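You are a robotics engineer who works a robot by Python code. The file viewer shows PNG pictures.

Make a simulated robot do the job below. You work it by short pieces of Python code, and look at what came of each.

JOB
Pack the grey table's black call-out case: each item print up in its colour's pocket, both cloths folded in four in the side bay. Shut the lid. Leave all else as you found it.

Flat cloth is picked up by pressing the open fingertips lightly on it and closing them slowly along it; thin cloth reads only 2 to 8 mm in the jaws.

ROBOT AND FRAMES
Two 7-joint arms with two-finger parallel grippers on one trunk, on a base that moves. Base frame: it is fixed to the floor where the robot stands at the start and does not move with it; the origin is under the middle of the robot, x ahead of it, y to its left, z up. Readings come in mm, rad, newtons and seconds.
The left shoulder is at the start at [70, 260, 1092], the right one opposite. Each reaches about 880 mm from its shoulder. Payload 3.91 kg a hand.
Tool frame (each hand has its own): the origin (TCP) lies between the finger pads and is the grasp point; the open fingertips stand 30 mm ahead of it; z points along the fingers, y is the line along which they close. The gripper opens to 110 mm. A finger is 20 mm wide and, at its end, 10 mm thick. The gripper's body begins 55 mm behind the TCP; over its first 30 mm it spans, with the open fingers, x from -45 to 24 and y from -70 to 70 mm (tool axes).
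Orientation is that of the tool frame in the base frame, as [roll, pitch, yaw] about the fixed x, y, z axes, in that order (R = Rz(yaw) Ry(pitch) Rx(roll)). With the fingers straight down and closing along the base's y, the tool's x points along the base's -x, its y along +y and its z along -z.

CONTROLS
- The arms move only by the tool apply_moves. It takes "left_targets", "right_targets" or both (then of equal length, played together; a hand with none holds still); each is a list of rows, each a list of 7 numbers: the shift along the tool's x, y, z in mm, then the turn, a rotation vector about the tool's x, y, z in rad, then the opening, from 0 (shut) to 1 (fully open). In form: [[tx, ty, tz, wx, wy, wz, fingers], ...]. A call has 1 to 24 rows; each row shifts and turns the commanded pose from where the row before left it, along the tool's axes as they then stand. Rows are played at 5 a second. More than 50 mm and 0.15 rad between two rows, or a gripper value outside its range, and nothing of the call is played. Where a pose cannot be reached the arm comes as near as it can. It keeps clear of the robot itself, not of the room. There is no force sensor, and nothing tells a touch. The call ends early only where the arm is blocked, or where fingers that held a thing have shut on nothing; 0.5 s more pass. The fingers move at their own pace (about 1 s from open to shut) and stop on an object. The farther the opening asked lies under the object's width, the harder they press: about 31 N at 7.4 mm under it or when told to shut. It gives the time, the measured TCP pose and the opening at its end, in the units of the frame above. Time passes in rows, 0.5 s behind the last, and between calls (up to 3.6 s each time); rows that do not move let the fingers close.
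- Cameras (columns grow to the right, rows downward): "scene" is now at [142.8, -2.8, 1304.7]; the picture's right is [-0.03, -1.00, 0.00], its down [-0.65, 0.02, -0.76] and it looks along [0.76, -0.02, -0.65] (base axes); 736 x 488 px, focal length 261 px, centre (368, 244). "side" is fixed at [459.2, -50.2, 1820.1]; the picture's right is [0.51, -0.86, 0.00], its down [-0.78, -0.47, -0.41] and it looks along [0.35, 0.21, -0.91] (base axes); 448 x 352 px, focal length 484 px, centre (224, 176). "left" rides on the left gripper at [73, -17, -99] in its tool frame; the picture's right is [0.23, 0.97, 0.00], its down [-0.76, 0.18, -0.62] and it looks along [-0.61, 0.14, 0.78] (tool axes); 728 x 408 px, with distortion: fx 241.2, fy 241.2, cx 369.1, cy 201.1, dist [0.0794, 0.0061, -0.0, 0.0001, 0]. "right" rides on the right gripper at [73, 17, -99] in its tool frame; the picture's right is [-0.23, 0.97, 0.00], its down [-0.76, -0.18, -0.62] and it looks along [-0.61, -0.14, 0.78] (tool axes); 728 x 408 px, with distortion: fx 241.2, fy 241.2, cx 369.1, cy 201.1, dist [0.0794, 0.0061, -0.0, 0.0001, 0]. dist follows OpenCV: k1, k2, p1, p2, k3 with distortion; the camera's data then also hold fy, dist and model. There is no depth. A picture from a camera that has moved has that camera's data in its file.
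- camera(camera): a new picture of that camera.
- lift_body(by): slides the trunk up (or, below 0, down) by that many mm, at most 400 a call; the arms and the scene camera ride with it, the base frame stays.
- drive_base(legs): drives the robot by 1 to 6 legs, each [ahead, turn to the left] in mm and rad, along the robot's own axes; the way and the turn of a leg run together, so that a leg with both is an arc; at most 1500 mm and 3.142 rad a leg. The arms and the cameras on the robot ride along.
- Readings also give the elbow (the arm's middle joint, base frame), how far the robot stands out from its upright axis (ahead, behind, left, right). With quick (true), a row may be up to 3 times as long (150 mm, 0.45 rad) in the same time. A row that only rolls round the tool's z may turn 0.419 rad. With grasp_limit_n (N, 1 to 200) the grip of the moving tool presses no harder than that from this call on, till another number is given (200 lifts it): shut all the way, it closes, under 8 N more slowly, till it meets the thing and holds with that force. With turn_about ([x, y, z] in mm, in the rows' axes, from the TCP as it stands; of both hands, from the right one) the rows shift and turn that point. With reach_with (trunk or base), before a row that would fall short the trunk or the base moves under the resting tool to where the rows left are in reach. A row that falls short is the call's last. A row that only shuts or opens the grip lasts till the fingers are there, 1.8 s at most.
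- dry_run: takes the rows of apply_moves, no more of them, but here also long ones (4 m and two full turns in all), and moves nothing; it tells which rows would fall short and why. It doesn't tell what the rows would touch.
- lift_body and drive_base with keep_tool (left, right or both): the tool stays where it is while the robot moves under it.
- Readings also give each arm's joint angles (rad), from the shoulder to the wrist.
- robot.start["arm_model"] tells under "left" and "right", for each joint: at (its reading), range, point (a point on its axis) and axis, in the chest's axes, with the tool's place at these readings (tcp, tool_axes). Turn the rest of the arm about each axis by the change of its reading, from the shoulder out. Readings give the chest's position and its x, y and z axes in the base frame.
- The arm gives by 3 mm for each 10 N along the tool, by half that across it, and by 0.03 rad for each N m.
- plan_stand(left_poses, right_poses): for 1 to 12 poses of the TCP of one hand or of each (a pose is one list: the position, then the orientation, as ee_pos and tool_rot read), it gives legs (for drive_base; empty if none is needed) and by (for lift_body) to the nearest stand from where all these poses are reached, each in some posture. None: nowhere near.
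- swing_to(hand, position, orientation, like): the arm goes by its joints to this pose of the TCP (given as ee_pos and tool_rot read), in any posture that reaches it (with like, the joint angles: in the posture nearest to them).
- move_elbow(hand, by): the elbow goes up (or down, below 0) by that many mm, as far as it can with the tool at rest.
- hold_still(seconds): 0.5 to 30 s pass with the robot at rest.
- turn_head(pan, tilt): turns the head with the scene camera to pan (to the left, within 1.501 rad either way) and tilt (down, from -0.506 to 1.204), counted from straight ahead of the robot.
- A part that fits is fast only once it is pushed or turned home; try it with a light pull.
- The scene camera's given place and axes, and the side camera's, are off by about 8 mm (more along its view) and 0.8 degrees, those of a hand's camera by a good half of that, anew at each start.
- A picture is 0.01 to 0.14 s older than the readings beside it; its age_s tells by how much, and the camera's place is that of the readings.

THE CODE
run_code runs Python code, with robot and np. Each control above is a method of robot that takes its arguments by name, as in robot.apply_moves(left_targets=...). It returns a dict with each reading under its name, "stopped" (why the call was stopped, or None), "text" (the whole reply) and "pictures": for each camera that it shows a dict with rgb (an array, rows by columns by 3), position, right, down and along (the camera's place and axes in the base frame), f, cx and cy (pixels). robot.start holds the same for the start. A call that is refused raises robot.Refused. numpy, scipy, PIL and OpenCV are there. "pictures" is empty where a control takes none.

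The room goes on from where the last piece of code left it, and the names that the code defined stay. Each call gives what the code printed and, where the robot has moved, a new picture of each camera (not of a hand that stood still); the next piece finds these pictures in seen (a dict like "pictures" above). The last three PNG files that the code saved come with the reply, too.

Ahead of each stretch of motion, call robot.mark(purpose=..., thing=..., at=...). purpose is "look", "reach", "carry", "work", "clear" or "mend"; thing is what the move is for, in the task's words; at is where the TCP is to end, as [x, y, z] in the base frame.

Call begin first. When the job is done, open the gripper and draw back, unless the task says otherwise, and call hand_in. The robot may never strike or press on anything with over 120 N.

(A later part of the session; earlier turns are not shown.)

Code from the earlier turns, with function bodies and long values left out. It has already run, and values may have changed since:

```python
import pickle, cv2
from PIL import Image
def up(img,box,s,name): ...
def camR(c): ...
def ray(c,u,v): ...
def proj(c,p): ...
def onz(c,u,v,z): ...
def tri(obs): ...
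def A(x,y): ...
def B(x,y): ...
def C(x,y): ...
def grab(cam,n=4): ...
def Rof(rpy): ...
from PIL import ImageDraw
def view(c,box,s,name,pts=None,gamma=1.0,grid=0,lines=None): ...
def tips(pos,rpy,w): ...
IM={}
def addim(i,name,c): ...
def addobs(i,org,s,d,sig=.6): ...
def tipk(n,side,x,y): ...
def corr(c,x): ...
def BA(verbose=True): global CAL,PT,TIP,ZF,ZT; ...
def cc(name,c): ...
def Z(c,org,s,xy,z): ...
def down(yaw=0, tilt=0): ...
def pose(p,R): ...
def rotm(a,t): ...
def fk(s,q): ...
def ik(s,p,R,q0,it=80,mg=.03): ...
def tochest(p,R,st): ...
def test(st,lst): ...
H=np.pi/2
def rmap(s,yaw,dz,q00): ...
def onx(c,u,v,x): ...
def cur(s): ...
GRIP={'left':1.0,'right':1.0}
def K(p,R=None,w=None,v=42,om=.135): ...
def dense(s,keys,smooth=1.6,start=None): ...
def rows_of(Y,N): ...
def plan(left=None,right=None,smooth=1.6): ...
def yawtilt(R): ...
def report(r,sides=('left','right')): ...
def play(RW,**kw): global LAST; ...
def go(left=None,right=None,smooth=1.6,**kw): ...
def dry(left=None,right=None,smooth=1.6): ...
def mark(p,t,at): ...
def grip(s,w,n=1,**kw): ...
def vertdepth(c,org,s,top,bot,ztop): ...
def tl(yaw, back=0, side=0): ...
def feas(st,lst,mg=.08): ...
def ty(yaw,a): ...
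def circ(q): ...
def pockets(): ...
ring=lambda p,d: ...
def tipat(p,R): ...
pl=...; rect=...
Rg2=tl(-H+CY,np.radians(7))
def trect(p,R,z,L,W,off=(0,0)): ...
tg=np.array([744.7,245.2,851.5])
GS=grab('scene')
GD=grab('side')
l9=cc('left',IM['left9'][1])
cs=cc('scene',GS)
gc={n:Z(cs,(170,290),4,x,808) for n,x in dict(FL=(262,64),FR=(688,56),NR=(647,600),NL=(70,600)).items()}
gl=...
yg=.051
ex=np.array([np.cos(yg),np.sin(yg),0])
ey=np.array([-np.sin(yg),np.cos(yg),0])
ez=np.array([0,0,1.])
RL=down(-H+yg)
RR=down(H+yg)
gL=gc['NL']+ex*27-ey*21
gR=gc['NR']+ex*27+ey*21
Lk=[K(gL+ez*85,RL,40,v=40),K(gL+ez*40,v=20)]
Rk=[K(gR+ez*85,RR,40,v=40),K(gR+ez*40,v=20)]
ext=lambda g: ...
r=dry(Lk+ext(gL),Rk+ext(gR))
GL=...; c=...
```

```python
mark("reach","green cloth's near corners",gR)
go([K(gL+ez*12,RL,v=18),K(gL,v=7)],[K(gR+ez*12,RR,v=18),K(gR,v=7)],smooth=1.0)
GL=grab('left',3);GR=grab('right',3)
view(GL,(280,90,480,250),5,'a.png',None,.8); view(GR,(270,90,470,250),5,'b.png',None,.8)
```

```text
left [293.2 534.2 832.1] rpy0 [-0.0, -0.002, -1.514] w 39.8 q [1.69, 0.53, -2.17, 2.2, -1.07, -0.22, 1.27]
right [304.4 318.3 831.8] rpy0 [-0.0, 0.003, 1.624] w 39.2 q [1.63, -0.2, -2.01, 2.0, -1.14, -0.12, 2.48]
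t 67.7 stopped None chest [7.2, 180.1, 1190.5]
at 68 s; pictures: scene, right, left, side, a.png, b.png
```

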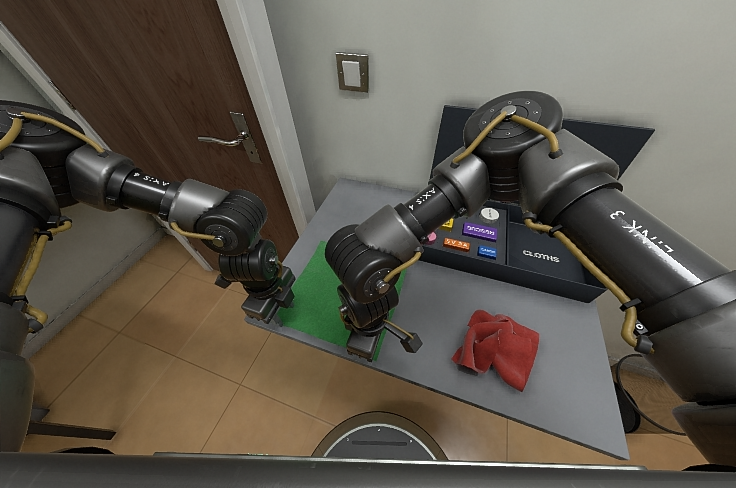

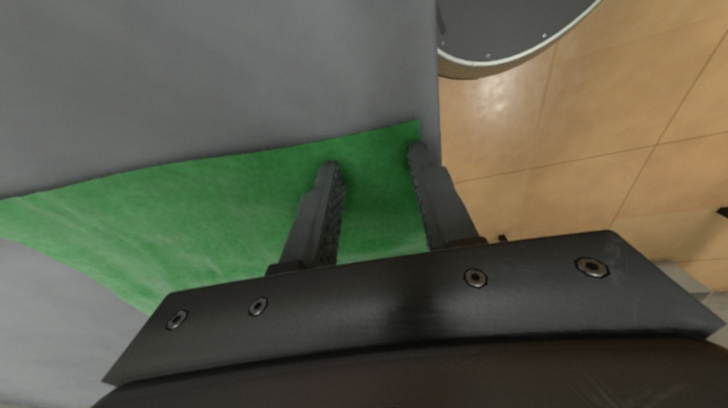

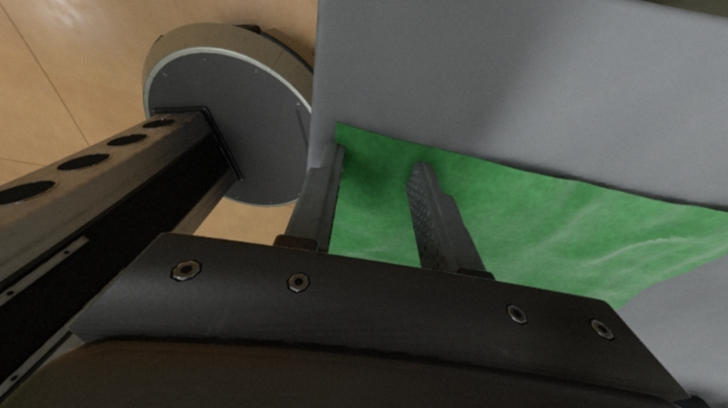

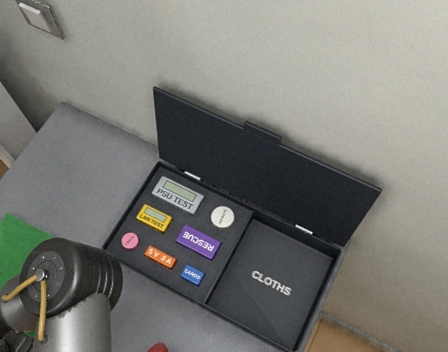

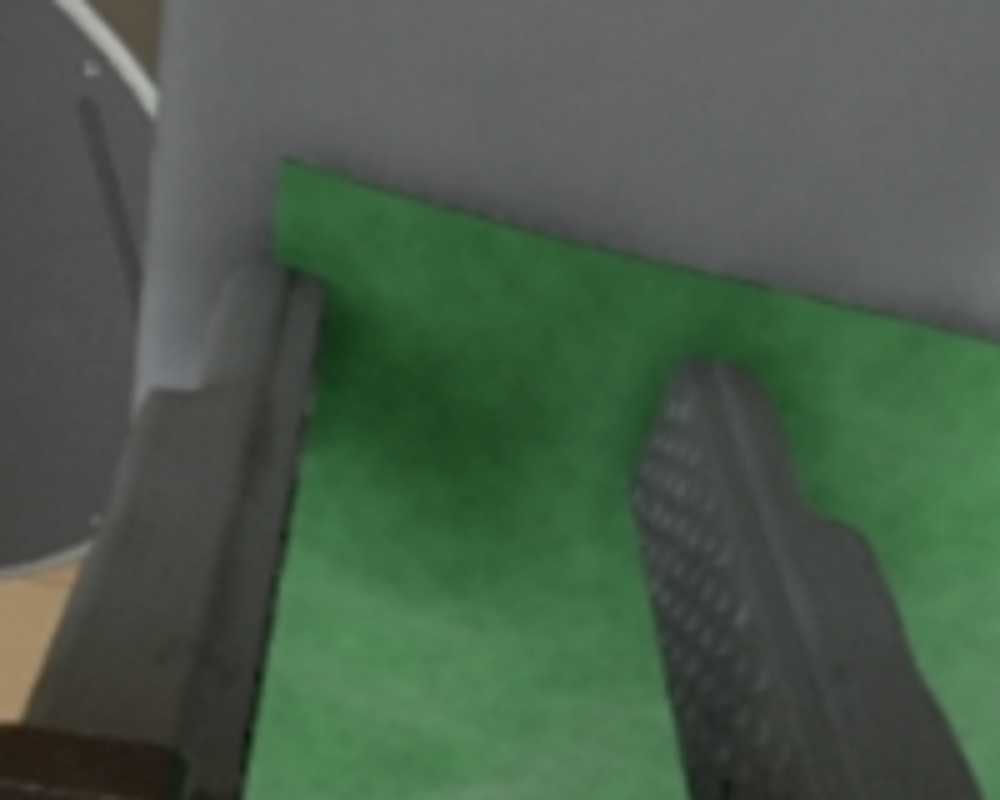

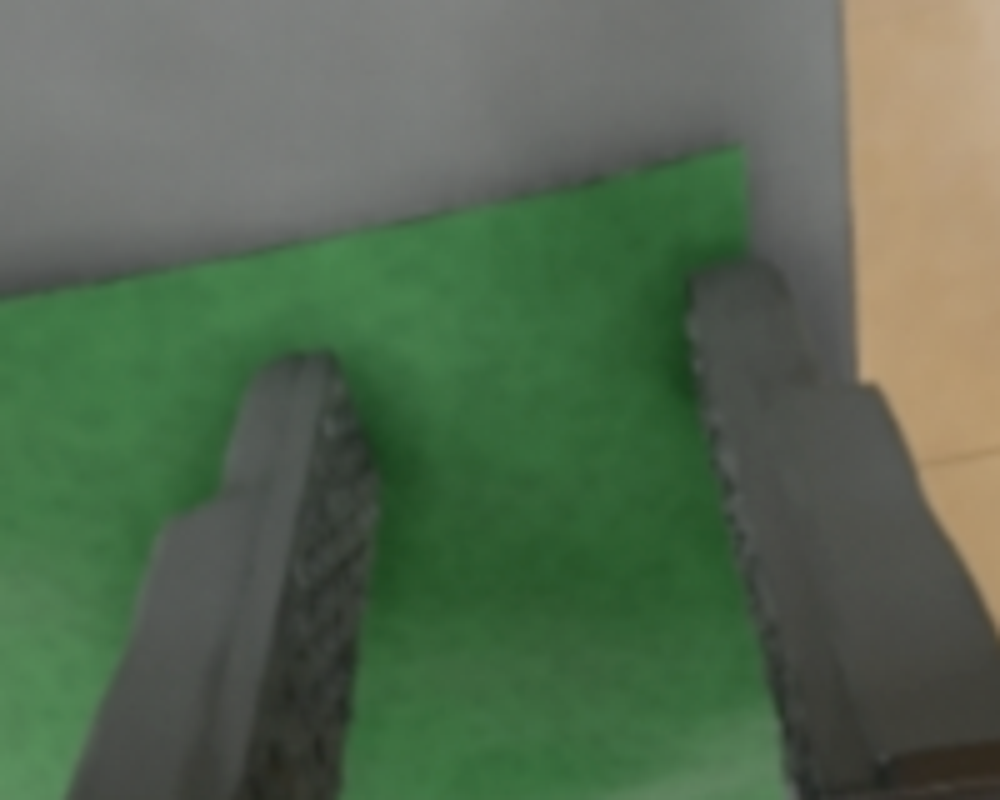

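```python
def pinch(sides,w0,shift,dz=2.0,step=6,**kw):
    # shift: dict side -> tool-y shift per mm of closing (+-0.5 keeps one finger still)
    ws=list(np.arange(w0-step,8,-step))+[0]; RW={}
    for s in sides:
        rows=[[0,0,dz,0,0,0,GRIP[s]]]; prev=w0
        for w in ws:
            rows.append([0,float(shift.get(s,0)*(prev-max(w,4))),0,0,0,0,float(w/110)]); prev=w
        rows.append([0,0,0,0,0,0,0]); RW[s]=rows
    return play(RW,**kw)
mark("work","green cloth: pinch the near corners",gR+ex*18)
r=pinch(['left','right'],40,{'left':.5,'right':-.5},grasp_limit_n=200)
GL=grab('left',3);GR=grab('right',3)
view(GL,(280,90,480,250),5,'a.png',None,.7); view(GR,(270,90,470,250),5,'b.png',None,.7)
```

```text
left [310.9 535.  831.7] rpy0 [0.004, 0.002, -1.517] w 2.3 q [1.69, 0.51, -2.15, 2.14, -1.06, -0.19, 1.23]
right [321.4 318.7 831.5] rpy0 [0.004, 0.0, 1.625] w 2.7 q [1.63, -0.16, -2.01, 1.97, -1.13, -0.11, 2.41]
t 69.8 stopped None chest [6.6, 179.5, 1190.4]
at 70 s; pictures: scene, right, left, side, a.png, b.png
```

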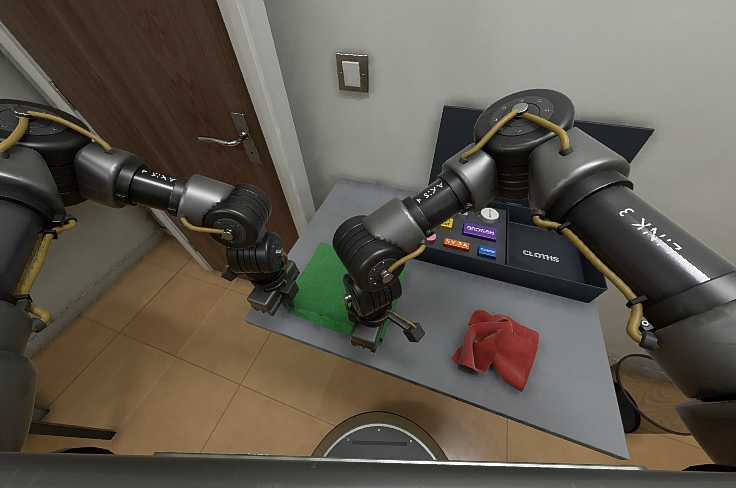

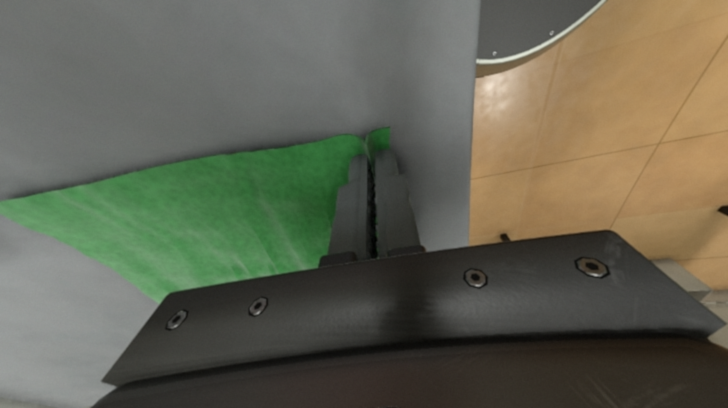

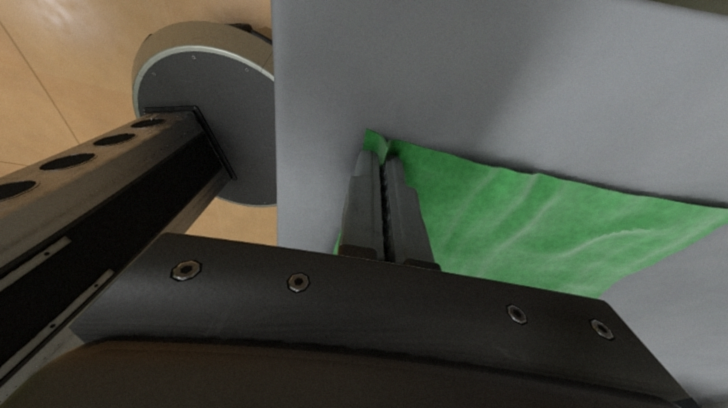

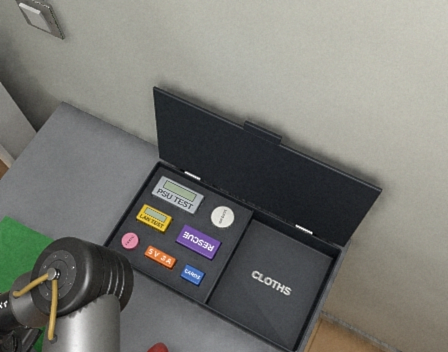

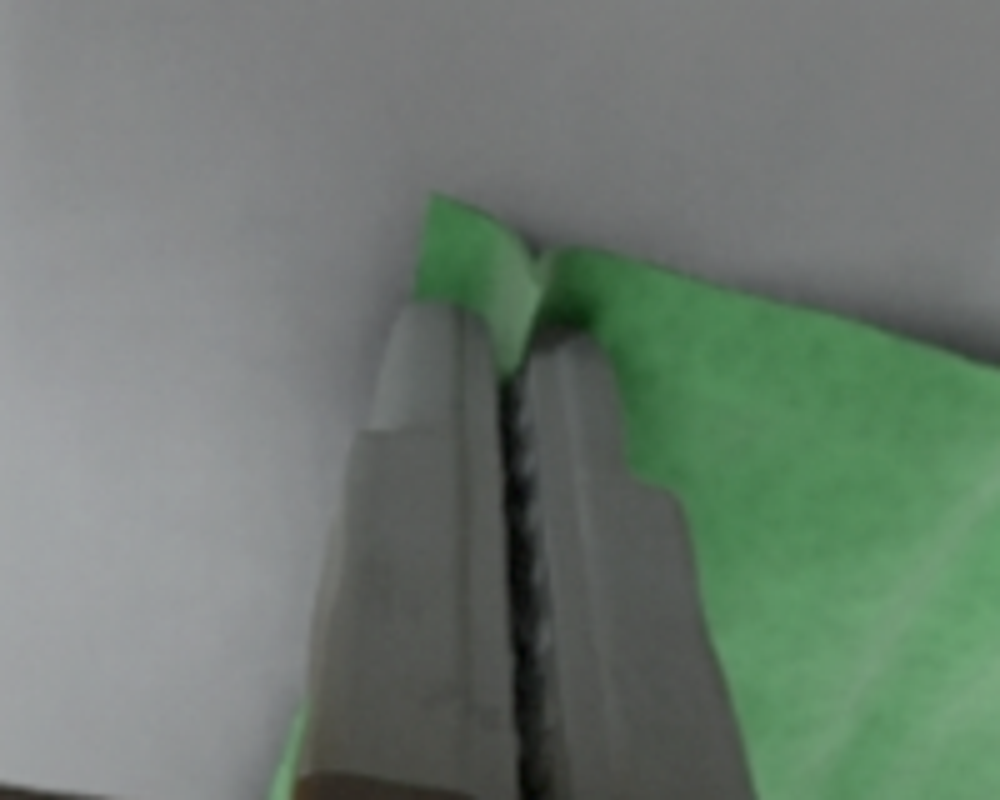

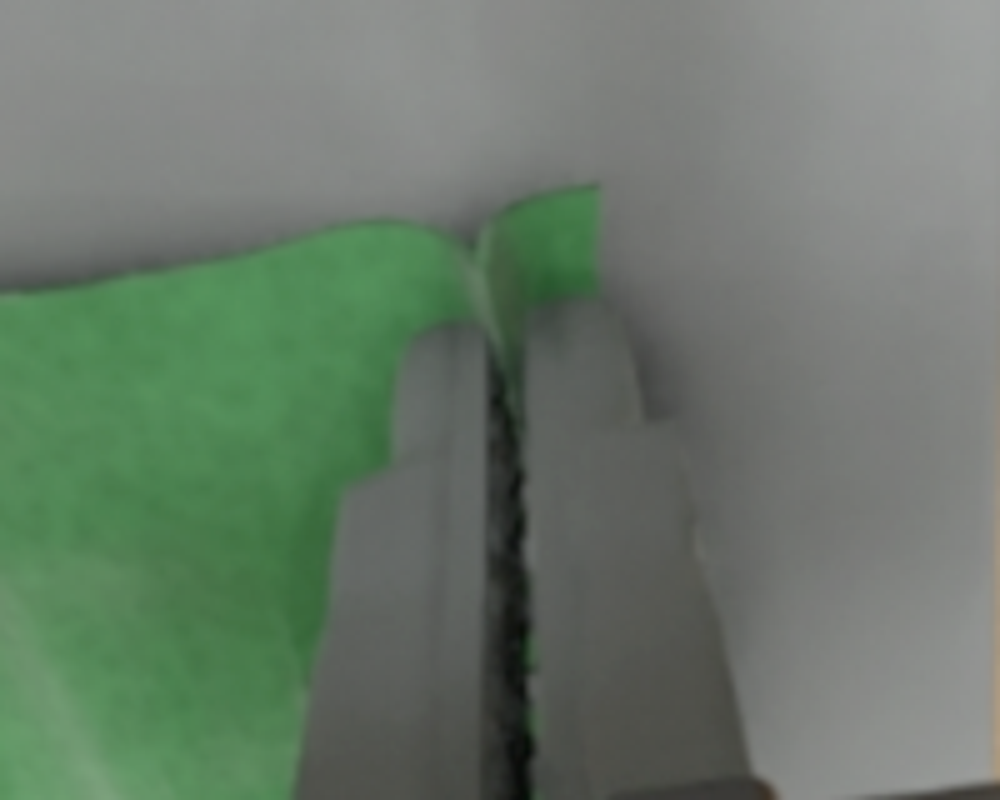

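```python
aL=cur('left')[0]; aR=cur('right')[0]; aL[2]=aR[2]=832
arc=lambda a:[K(a+ex*12+ez*30,v=18),K(a+ex*45+ez*62,v=20),K(a+ex*85+ez*72,v=20),K(a+ex*120+ez*58,v=20)]
mark("work","green cloth: first fold",aR+ex*166+ez*12)
go(arc(aL),arc(aR),smooth=1.4)
GL=grab('left',3);GR=grab('right',3)
```

```text
left [431.6 540.6 887.7] rpy0 [-0.0, 0.0, -1.517] w 2.3 q [1.79, 0.37, -2.09, 1.74, -1.1, 0.13, 1.03]
right [442.  323.8 888.5] rpy0 [-0.002, -0.002, 1.618] w 2.5 q [1.78, 0.01, -2.01, 1.78, -1.1, 0.11, 2.08]
t 72.2 stopped None chest [7.5, 179.8, 1191.3]
at 73 s; pictures: scene, right, left, side
```

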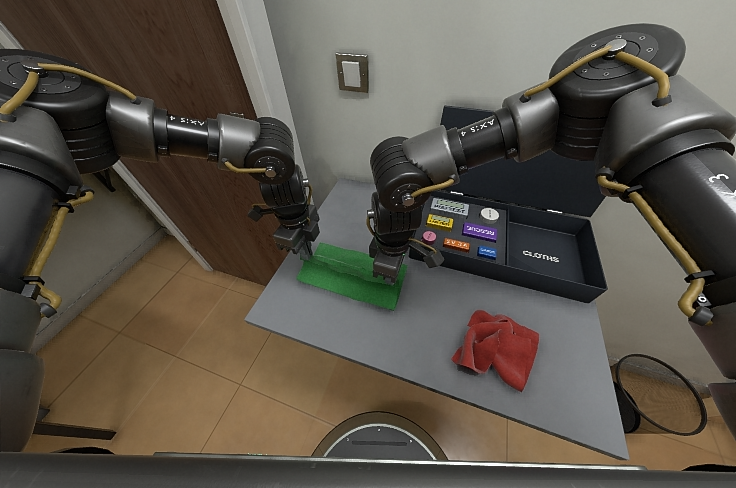

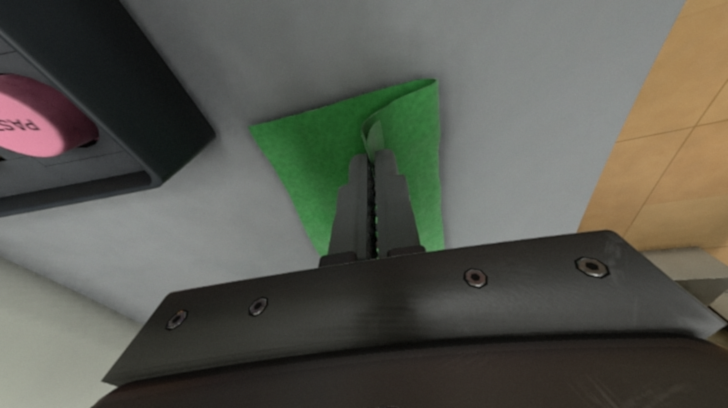

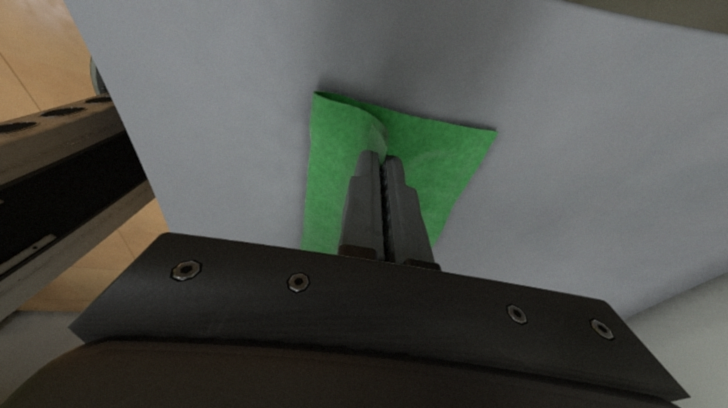

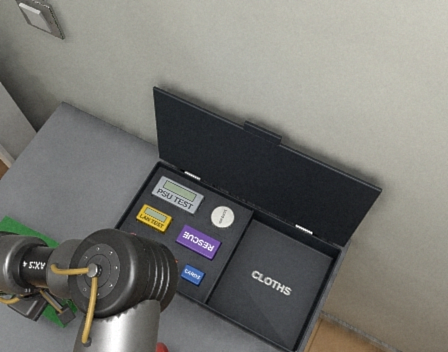

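```python
GS=grab('scene')
view(GL,(290,70,510,230),6,'a.png',None,.7,10); view(GR,(235,60,455,220),6,'b.png',None,.7,10); view(GS,(280,220,430,320),8,'c.png',None,.7,10)
cl=cc('left',GL); cr=cc('right',GR)
print(onz(cl,496,131,807),onz(cr,250,126,807),onz(cl,314,92,812),onz(cr,437,79,812))
```

```text
[516.9 564.6 807. ] [532.  306.8 807. ] [382.9 555.6 812. ] [396.1 297.7 812. ]
at 73 s; pictures: a.png, b.png, c.png
```

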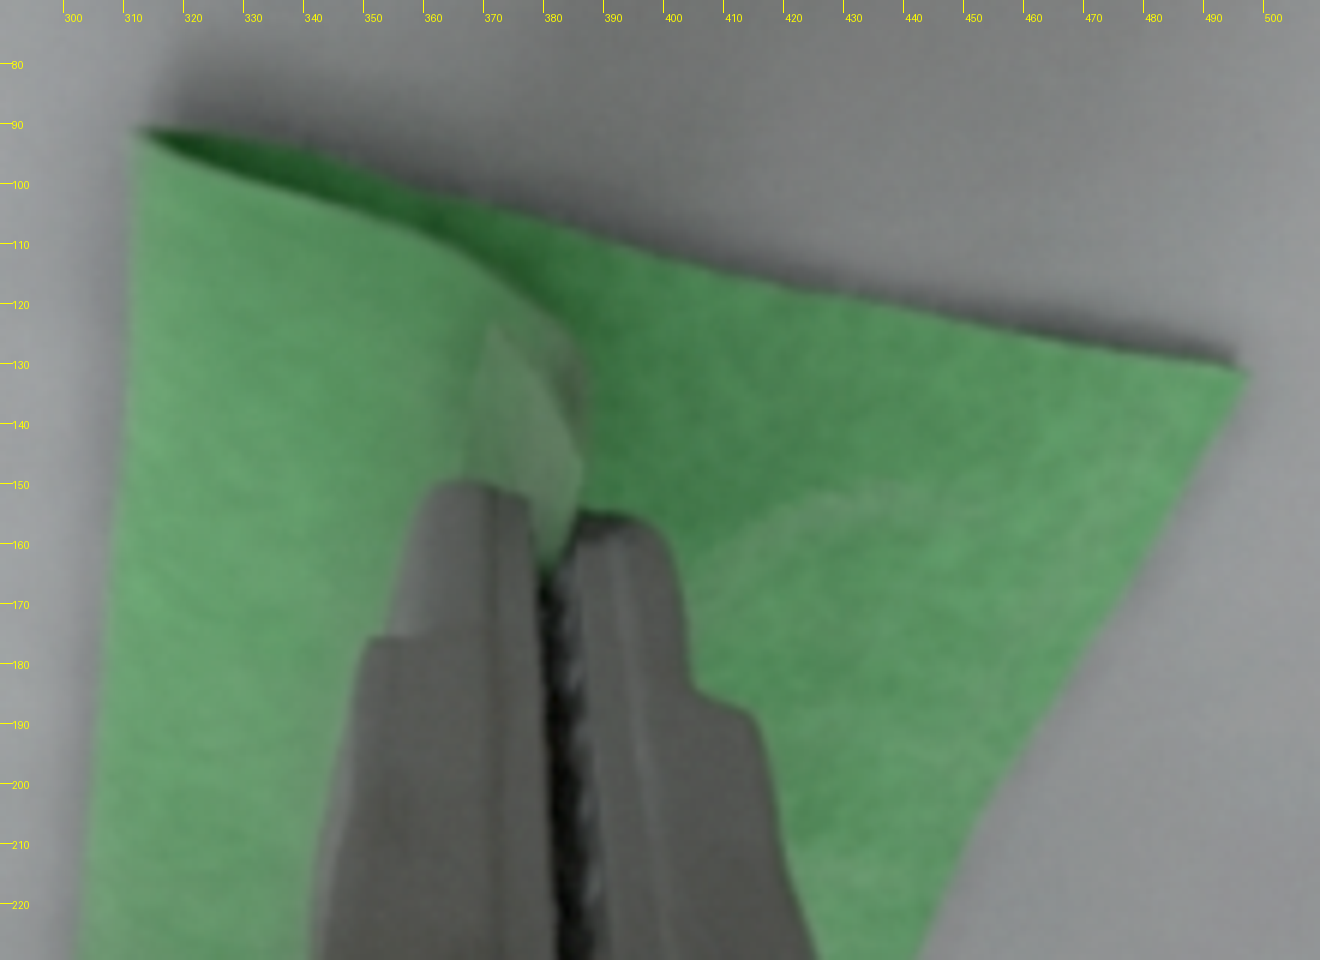

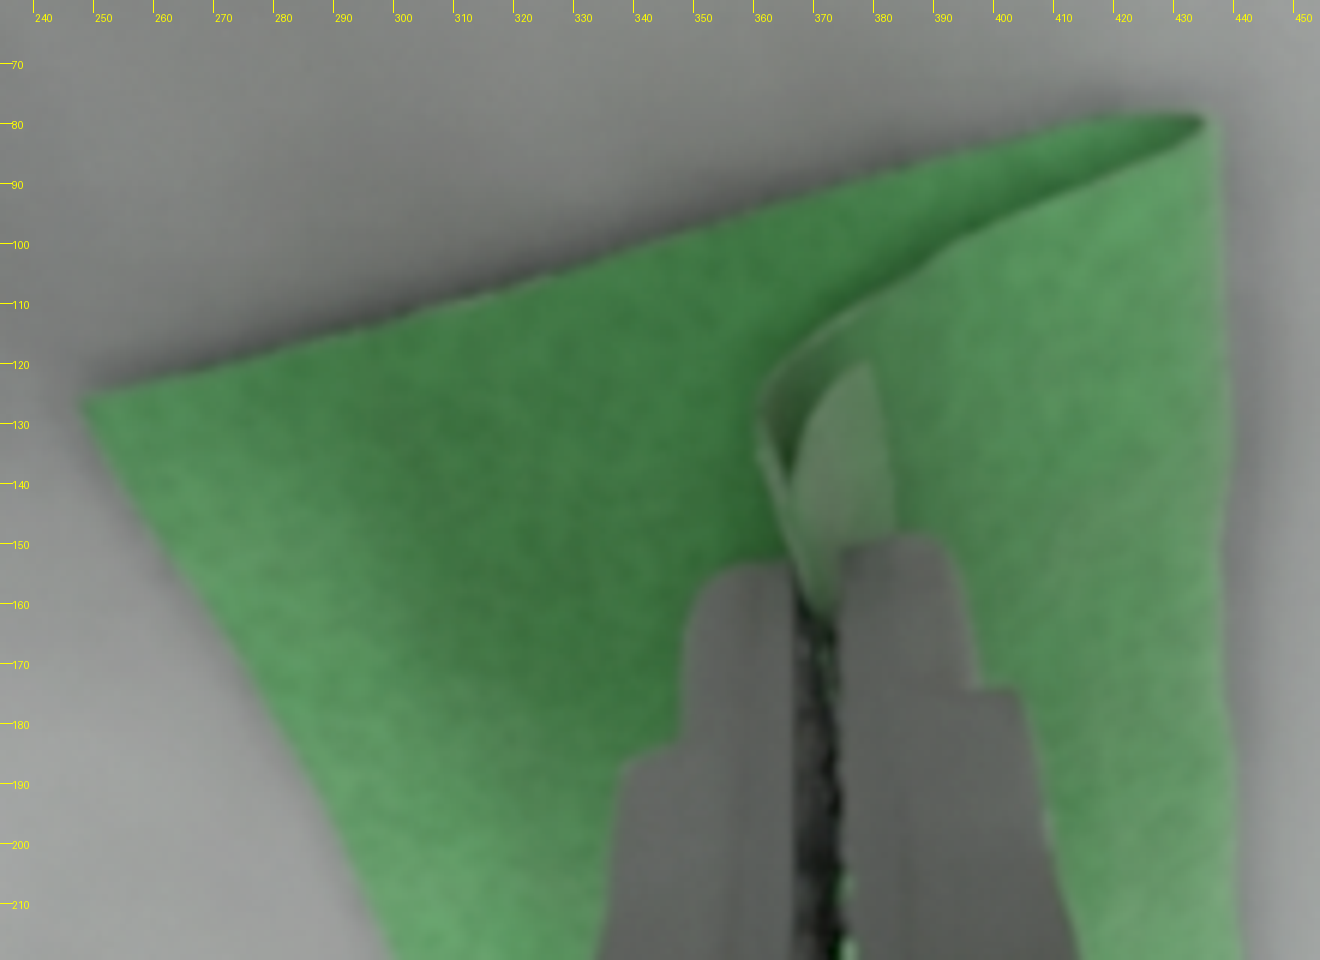

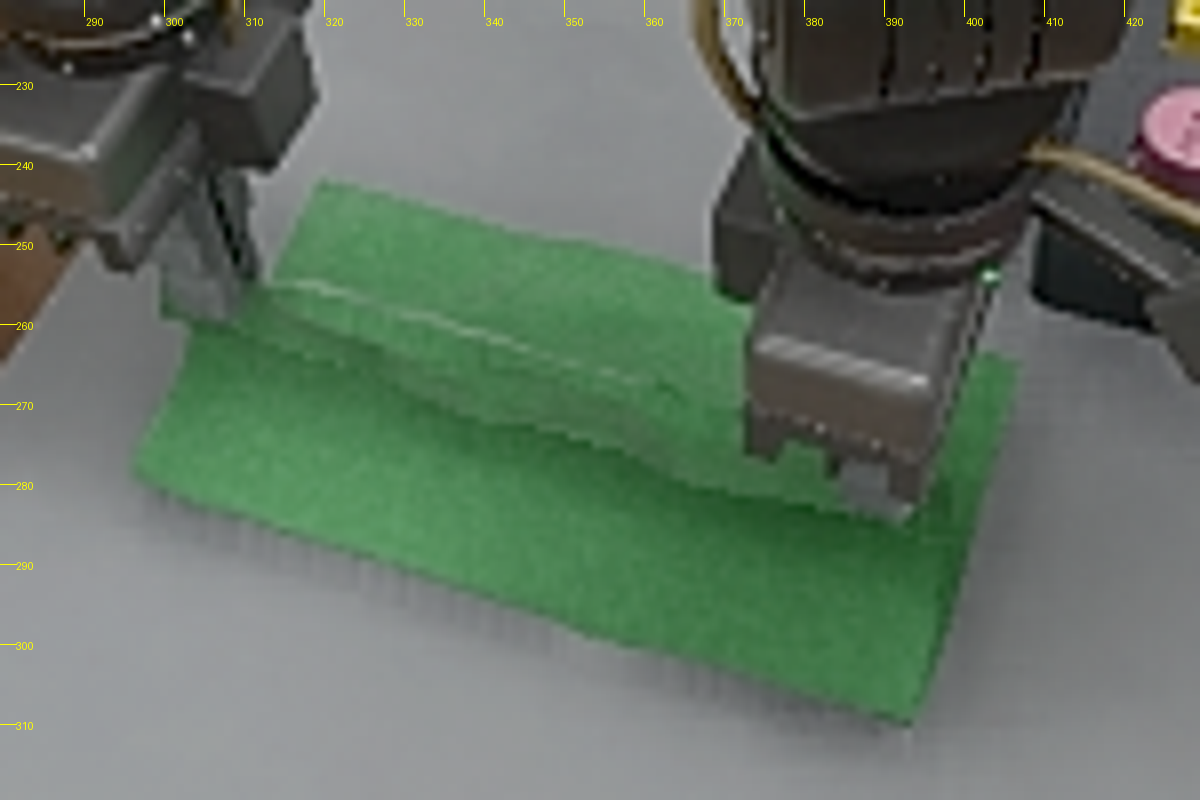

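```python
def lean(R,ax,a): return rotm(np.array(ax,float),a)@R   # turn about a base-frame axis
RL2=lean(RL,ey,.45); RR2=lean(RR,ey,.45); print(RL2[:,2])
FL=np.array([516.9,564.6,0]); FR=np.array([532,306.8,0])
tL=aL+ex*((FL-aL)[:2]@ex[:2]-50); tR=aR+ex*((FR-aR)[:2]@ex[:2]-50); tL[2]=tR[2]=819; print(tL,tR)
mk=lambda t,R0,R:[K(tipat(t-ex*14+ez*16,lean(R0,ey,.3)),lean(R0,ey,.3),v=16,om=.1),K(tipat(t,R),R,v=12,om=.08)]
r=dry(mk(tL,RL,RL2)+[K(tipat(tL+ex*50+ez*50,RL2))],mk(tR,RR,RR2)+[K(tipat(tR+ex*50+ez*50,RR2))])
if 'every row' in r['text']:
    go(mk(tL,RL,RL2),mk(tR,RR,RR2),smooth=1.2)
    GL=grab('left',3);GR=grab('right',3)
    view(GL,(260,70,500,240),5,'a.png',None,.7,10); view(GR,(245,60,485,230),5,'b.png',None,.7,10)
```

```text
[-0.4 -0.  -0.9]
[467.9 543.  819. ] [480.9 326.8 819. ]
dry 9 left hand would fall short: row 7, 8, 9 (row 7: joint 3 at its end (1 is at the shoulder); short by 15.0 mm and 0.017 rad; the last pose is in reach with the trunk moved by 50.0 mm; with reach_with the robot looks for a place from which the rows are in reach)
at 73 s; pictures: scene, side
```

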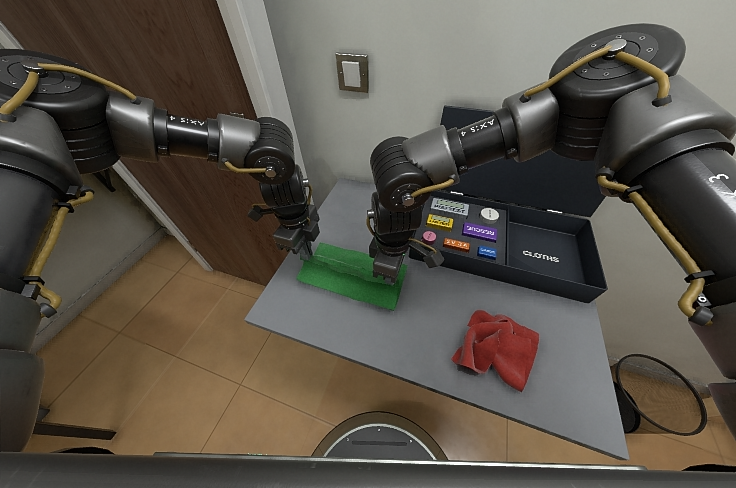

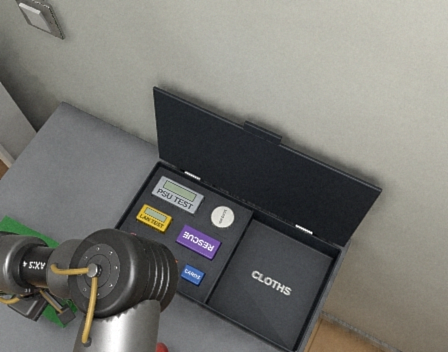

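```python
RL2=lean(RL,ey,.4); RR2=lean(RR,ey,.4)
out=lambda t,R0:[K(tipat(t+ex*25+ez*8,lean(R0,ey,.25)),lean(R0,ey,.25),v=14,om=.08),K(tipat(t+ex*55+ez*30,R0),R0,v=22,om=.12)]
r=dry(mk(tL,RL,RL2)+out(tL,RL),mk(tR,RR,RR2)+out(tR,RR))
if 'every row' in r['text']:
    go(mk(tL,RL,RL2),mk(tR,RR,RR2),smooth=1.2)
    GL=grab('left',3);GR=grab('right',3)
    view(GL,(260,70,500,240),5,'a.png',None,.7,10); view(GR,(245,60,485,230),5,'b.png',None,.7,10)
```

```text
dry 11 every row is in reach
left [480.2 543.6 847.1] rpy0 [-0.395, 0.007, -1.519] w 2.3 q [1.63, -0.07, -2.43, 0.86, -1.29, 0.81, 0.53]
right [492.8 327.9 847. ] rpy0 [0.398, -0.002, 1.625] w 2.5 q [1.63, 0.01, -2.1, 1.26, -1.06, 0.61, 1.61]
t 74.4 stopped None chest [7.5, 179.8, 1191.4]
at 75 s; pictures: scene, right, left, side, a.png, b.png
```

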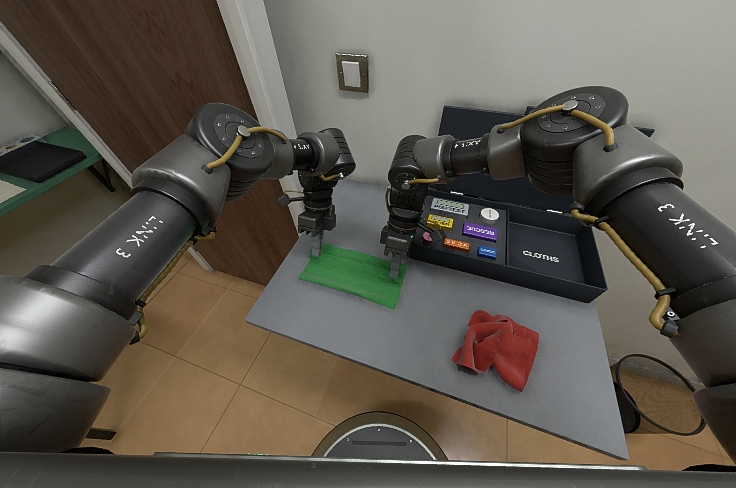

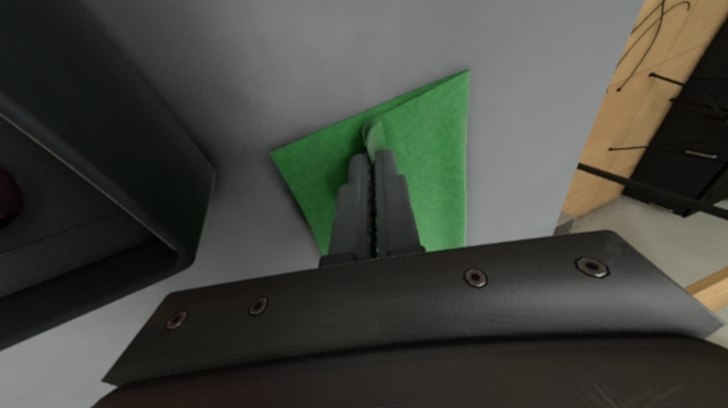

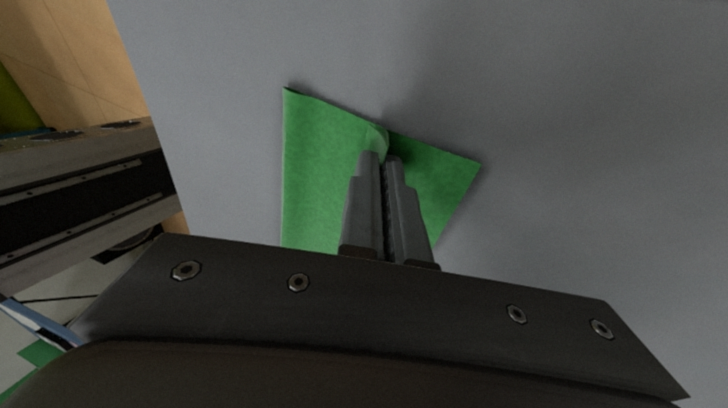

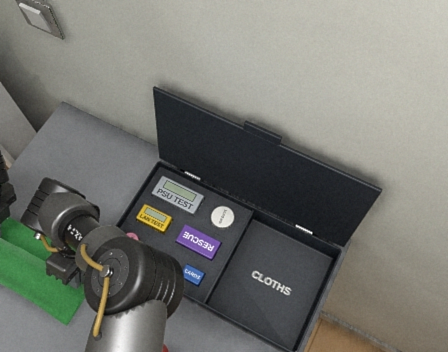

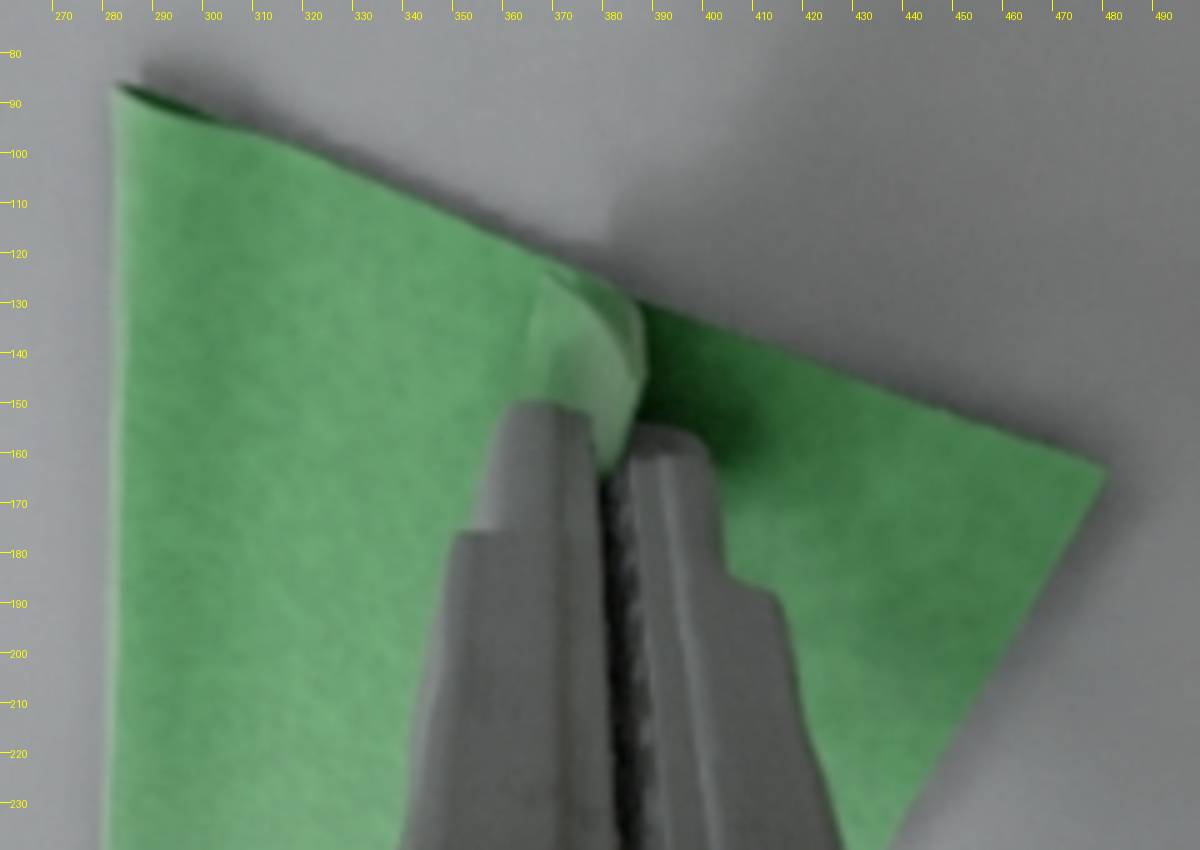

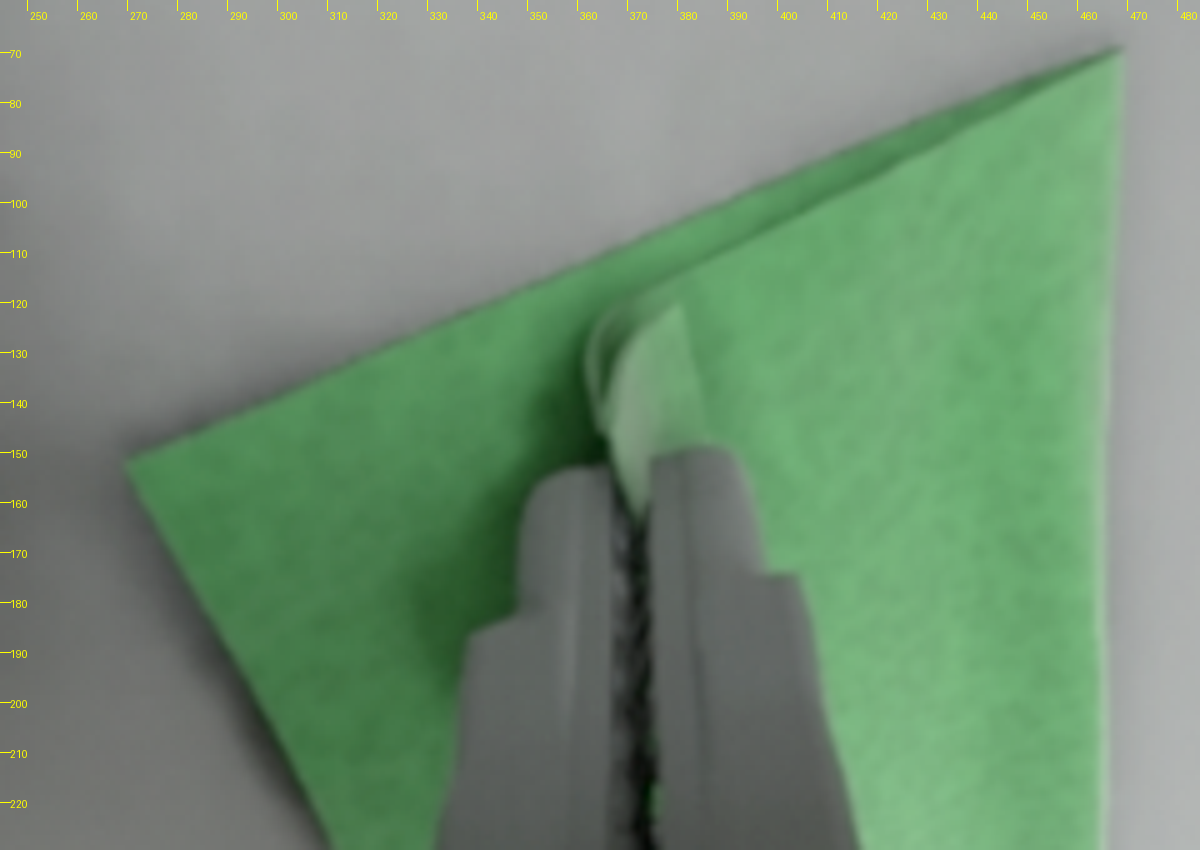

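```python
cl=cc('left',GL); cr=cc('right',GR)
a,b=Z(cl,(260,70),5,(1110,468),807),Z(cl,(260,70),5,(113,83),811); print(a,b,(a-b)@ex)
a,b=Z(cr,(245,60),5,(122,463),807),Z(cr,(245,60),5,(1125,46),811); print(a,b,(a-b)@ex)
```

```text
[518.9 564.8 807. ] [393.  558.3 811. ] 125.97925996922227
[533.5 306.6 807. ] [410.  295.6 811. ] 123.91764546393192
at 75 s; pictures: none, as the robot has not moved
```

```python
mark("clear","green cloth",tR+ex*55+ez*60)
grip(['left','right'],26)
GLa=grab('left',2);GRa=grab('right',2)
out=lambda t,R0:[K(tipat(t+ex*25+ez*3,lean(R0,ey,.25)),lean(R0,ey,.25),v=12,om=.08),K(tipat(t+ex*50+ez*14,lean(R0,ey,.05)),lean(R0,ey,.05),v=16,om=.12),K(tipat(t+ex*50+ez*60,R0),R0,v=28)]
go(out(tL,RL),out(tR,RR),smooth=1.2)
GL=grab('left',3);GR=grab('right',3);GS=grab('scene')
im=Image.new('RGB',(1440,510)); im.paste(view(GLa,(260,70,500,240),3,'a.png',None,.7),(0,0)); im.paste(view(GRa,(245,60,485,230),3,'a.png',None,.7),(720,0)); im.save('a.png')
view(GS,(280,220,430,320),8,'c.png',None,.7,10)
```

```text
left [479.5 544.  847.4] rpy0 [-0.4, -0.003, -1.519] w 26.3 q [1.63, -0.07, -2.44, 0.85, -1.29, 0.83, 0.52]
right [493.2 327.9 846.9] rpy0 [0.405, 0.0, 1.625] w 25.6 q [1.63, 0.01, -2.11, 1.24, -1.06, 0.63, 1.6]
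t 75.5 stopped None chest [7.5, 179.7, 1191.4]
left [518.5 545.6 909.2] rpy0 [0.004, 0.004, -1.517] w 26.3 q [1.79, 0.19, -2.13, 1.32, -1.12, 0.33, 0.82]
right [530.7 329.3 909.6] rpy0 [-0.004, 0.0, 1.622] w 25.6 q [1.82, 0.04, -2.08, 1.51, -1.09, 0.27, 1.8]
t 77.4 stopped None chest [7.8, 179.9, 1191.9]
at 77 s; pictures: scene, right, left, side, a.png, c.png
```

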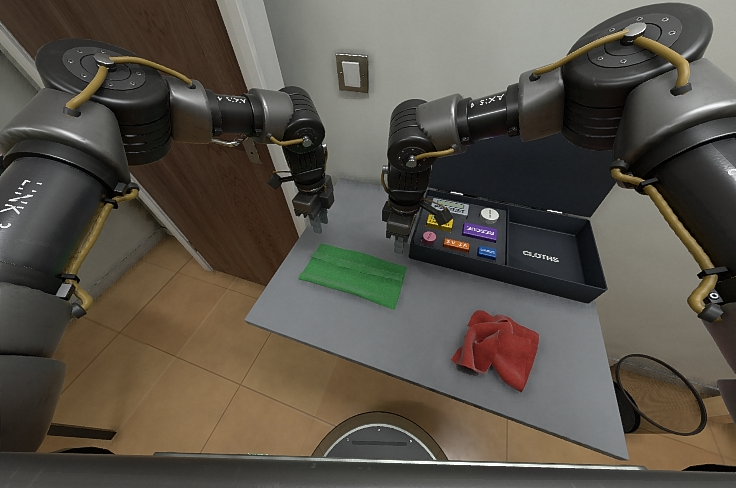

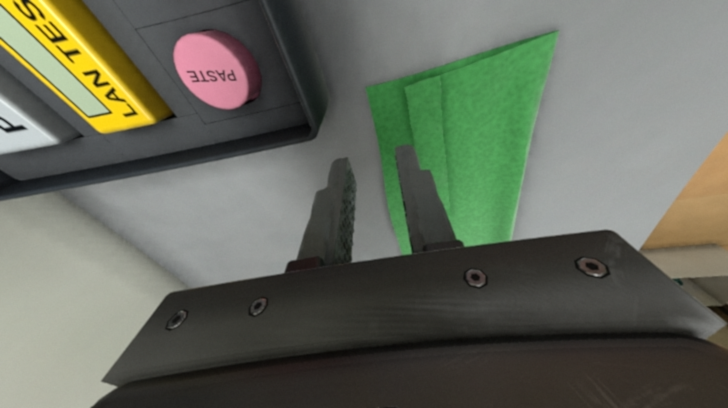

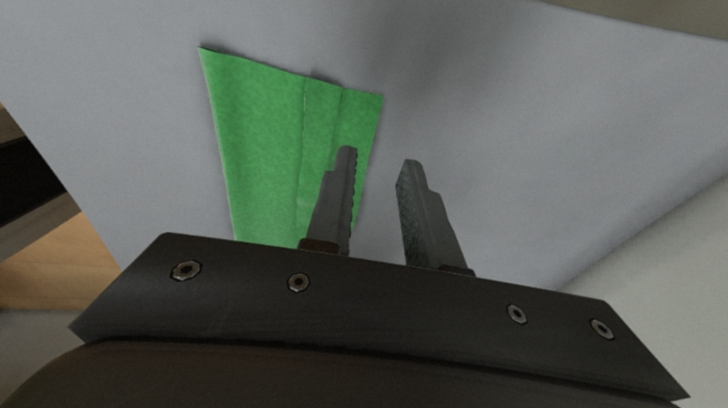

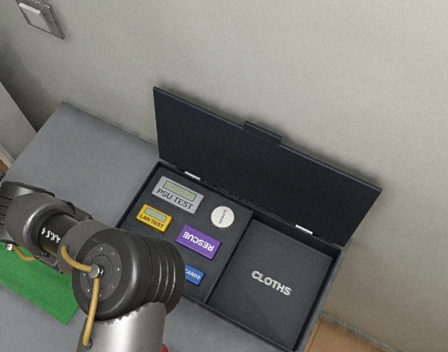

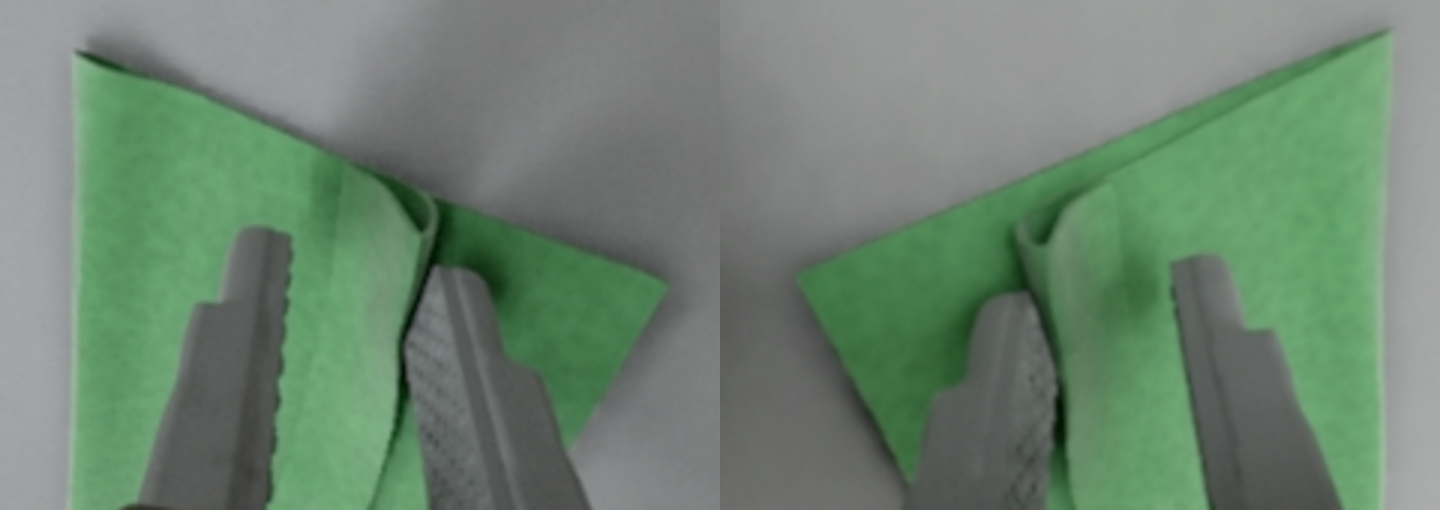

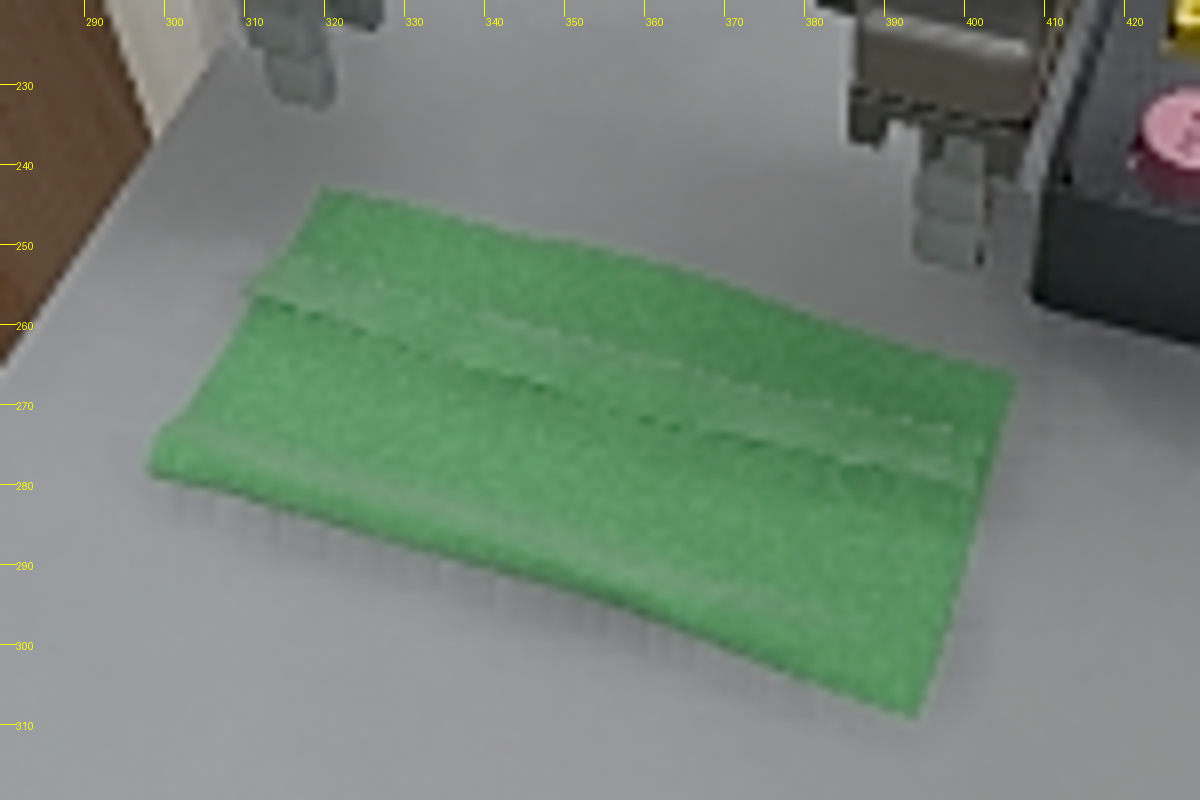

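```python
cl=cc('left',GL); cr=cc('right',GR); cs=cc('scene',GS)
view(GL,(190,35,400,250),5,'a.png',None,.7,10); view(GR,(350,20,570,255),5,'b.png',None,.7,10)
def ortho(c,z,xr,yr,res=.5,gamma=.7):
    xs=np.arange(xr[1],xr[0],-res); ys=np.arange(yr[1],yr[0],-res); Y,X=np.meshgrid(ys,xs)
    uv=proj(c,np.c_[X.ravel(),Y.ravel(),np.full(X.size,z)]).astype(np.float32).reshape(*X.shape,2)
    a=cv2.remap(c['rgb'],uv[...,0],uv[...,1],cv2.INTER_CUBIC); a=(255*(a/255.)**gamma).astype(np.uint8)
    im=Image.fromarray(a); d=ImageDraw.Draw(im)
    for x in range(int(np.ceil(xr[0]/20))*20,int(xr[1]),20):
        v=(xr[1]-x)/res; d.line([0,v,8,v],fill=(255,255,0)); d.text((10,v-5),str(x),fill=(255,255,0))
        for y in range(int(np.ceil(yr[0]/20))*20,int(yr[1]),20):
            u=(yr[1]-y)/res; d.point([(u,v),(u+1,v),(u,v+1),(u+1,v+1)],fill=(255,255,0))
    for y in range(int(np.ceil(yr[0]/20))*20,int(yr[1]),20):
        u=(yr[1]-y)/res; d.line([u,0,u,8],fill=(255,255,0)); d.text((u-8,10),str(y),fill=(255,255,0))
    return im
def stack(ims,name,horiz=False):
    W=sum(i.width for i in ims) if horiz else max(i.width for i in ims); Hh=max(i.height for i in ims) if horiz else sum(i.height for i in ims)
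    o=Image.new('RGB',(W,Hh)); p=0
    for i in ims: o.paste(i,(p,0) if horiz else (0,p)); p+=i.width if horiz else i.height
    o.save(name)
stack([ortho(c,812,(380,560),(275,585),.4) for c in (cl,cr,cs)],'c.png')
```

```text
at 77 s; pictures: a.png, b.png, c.png
```

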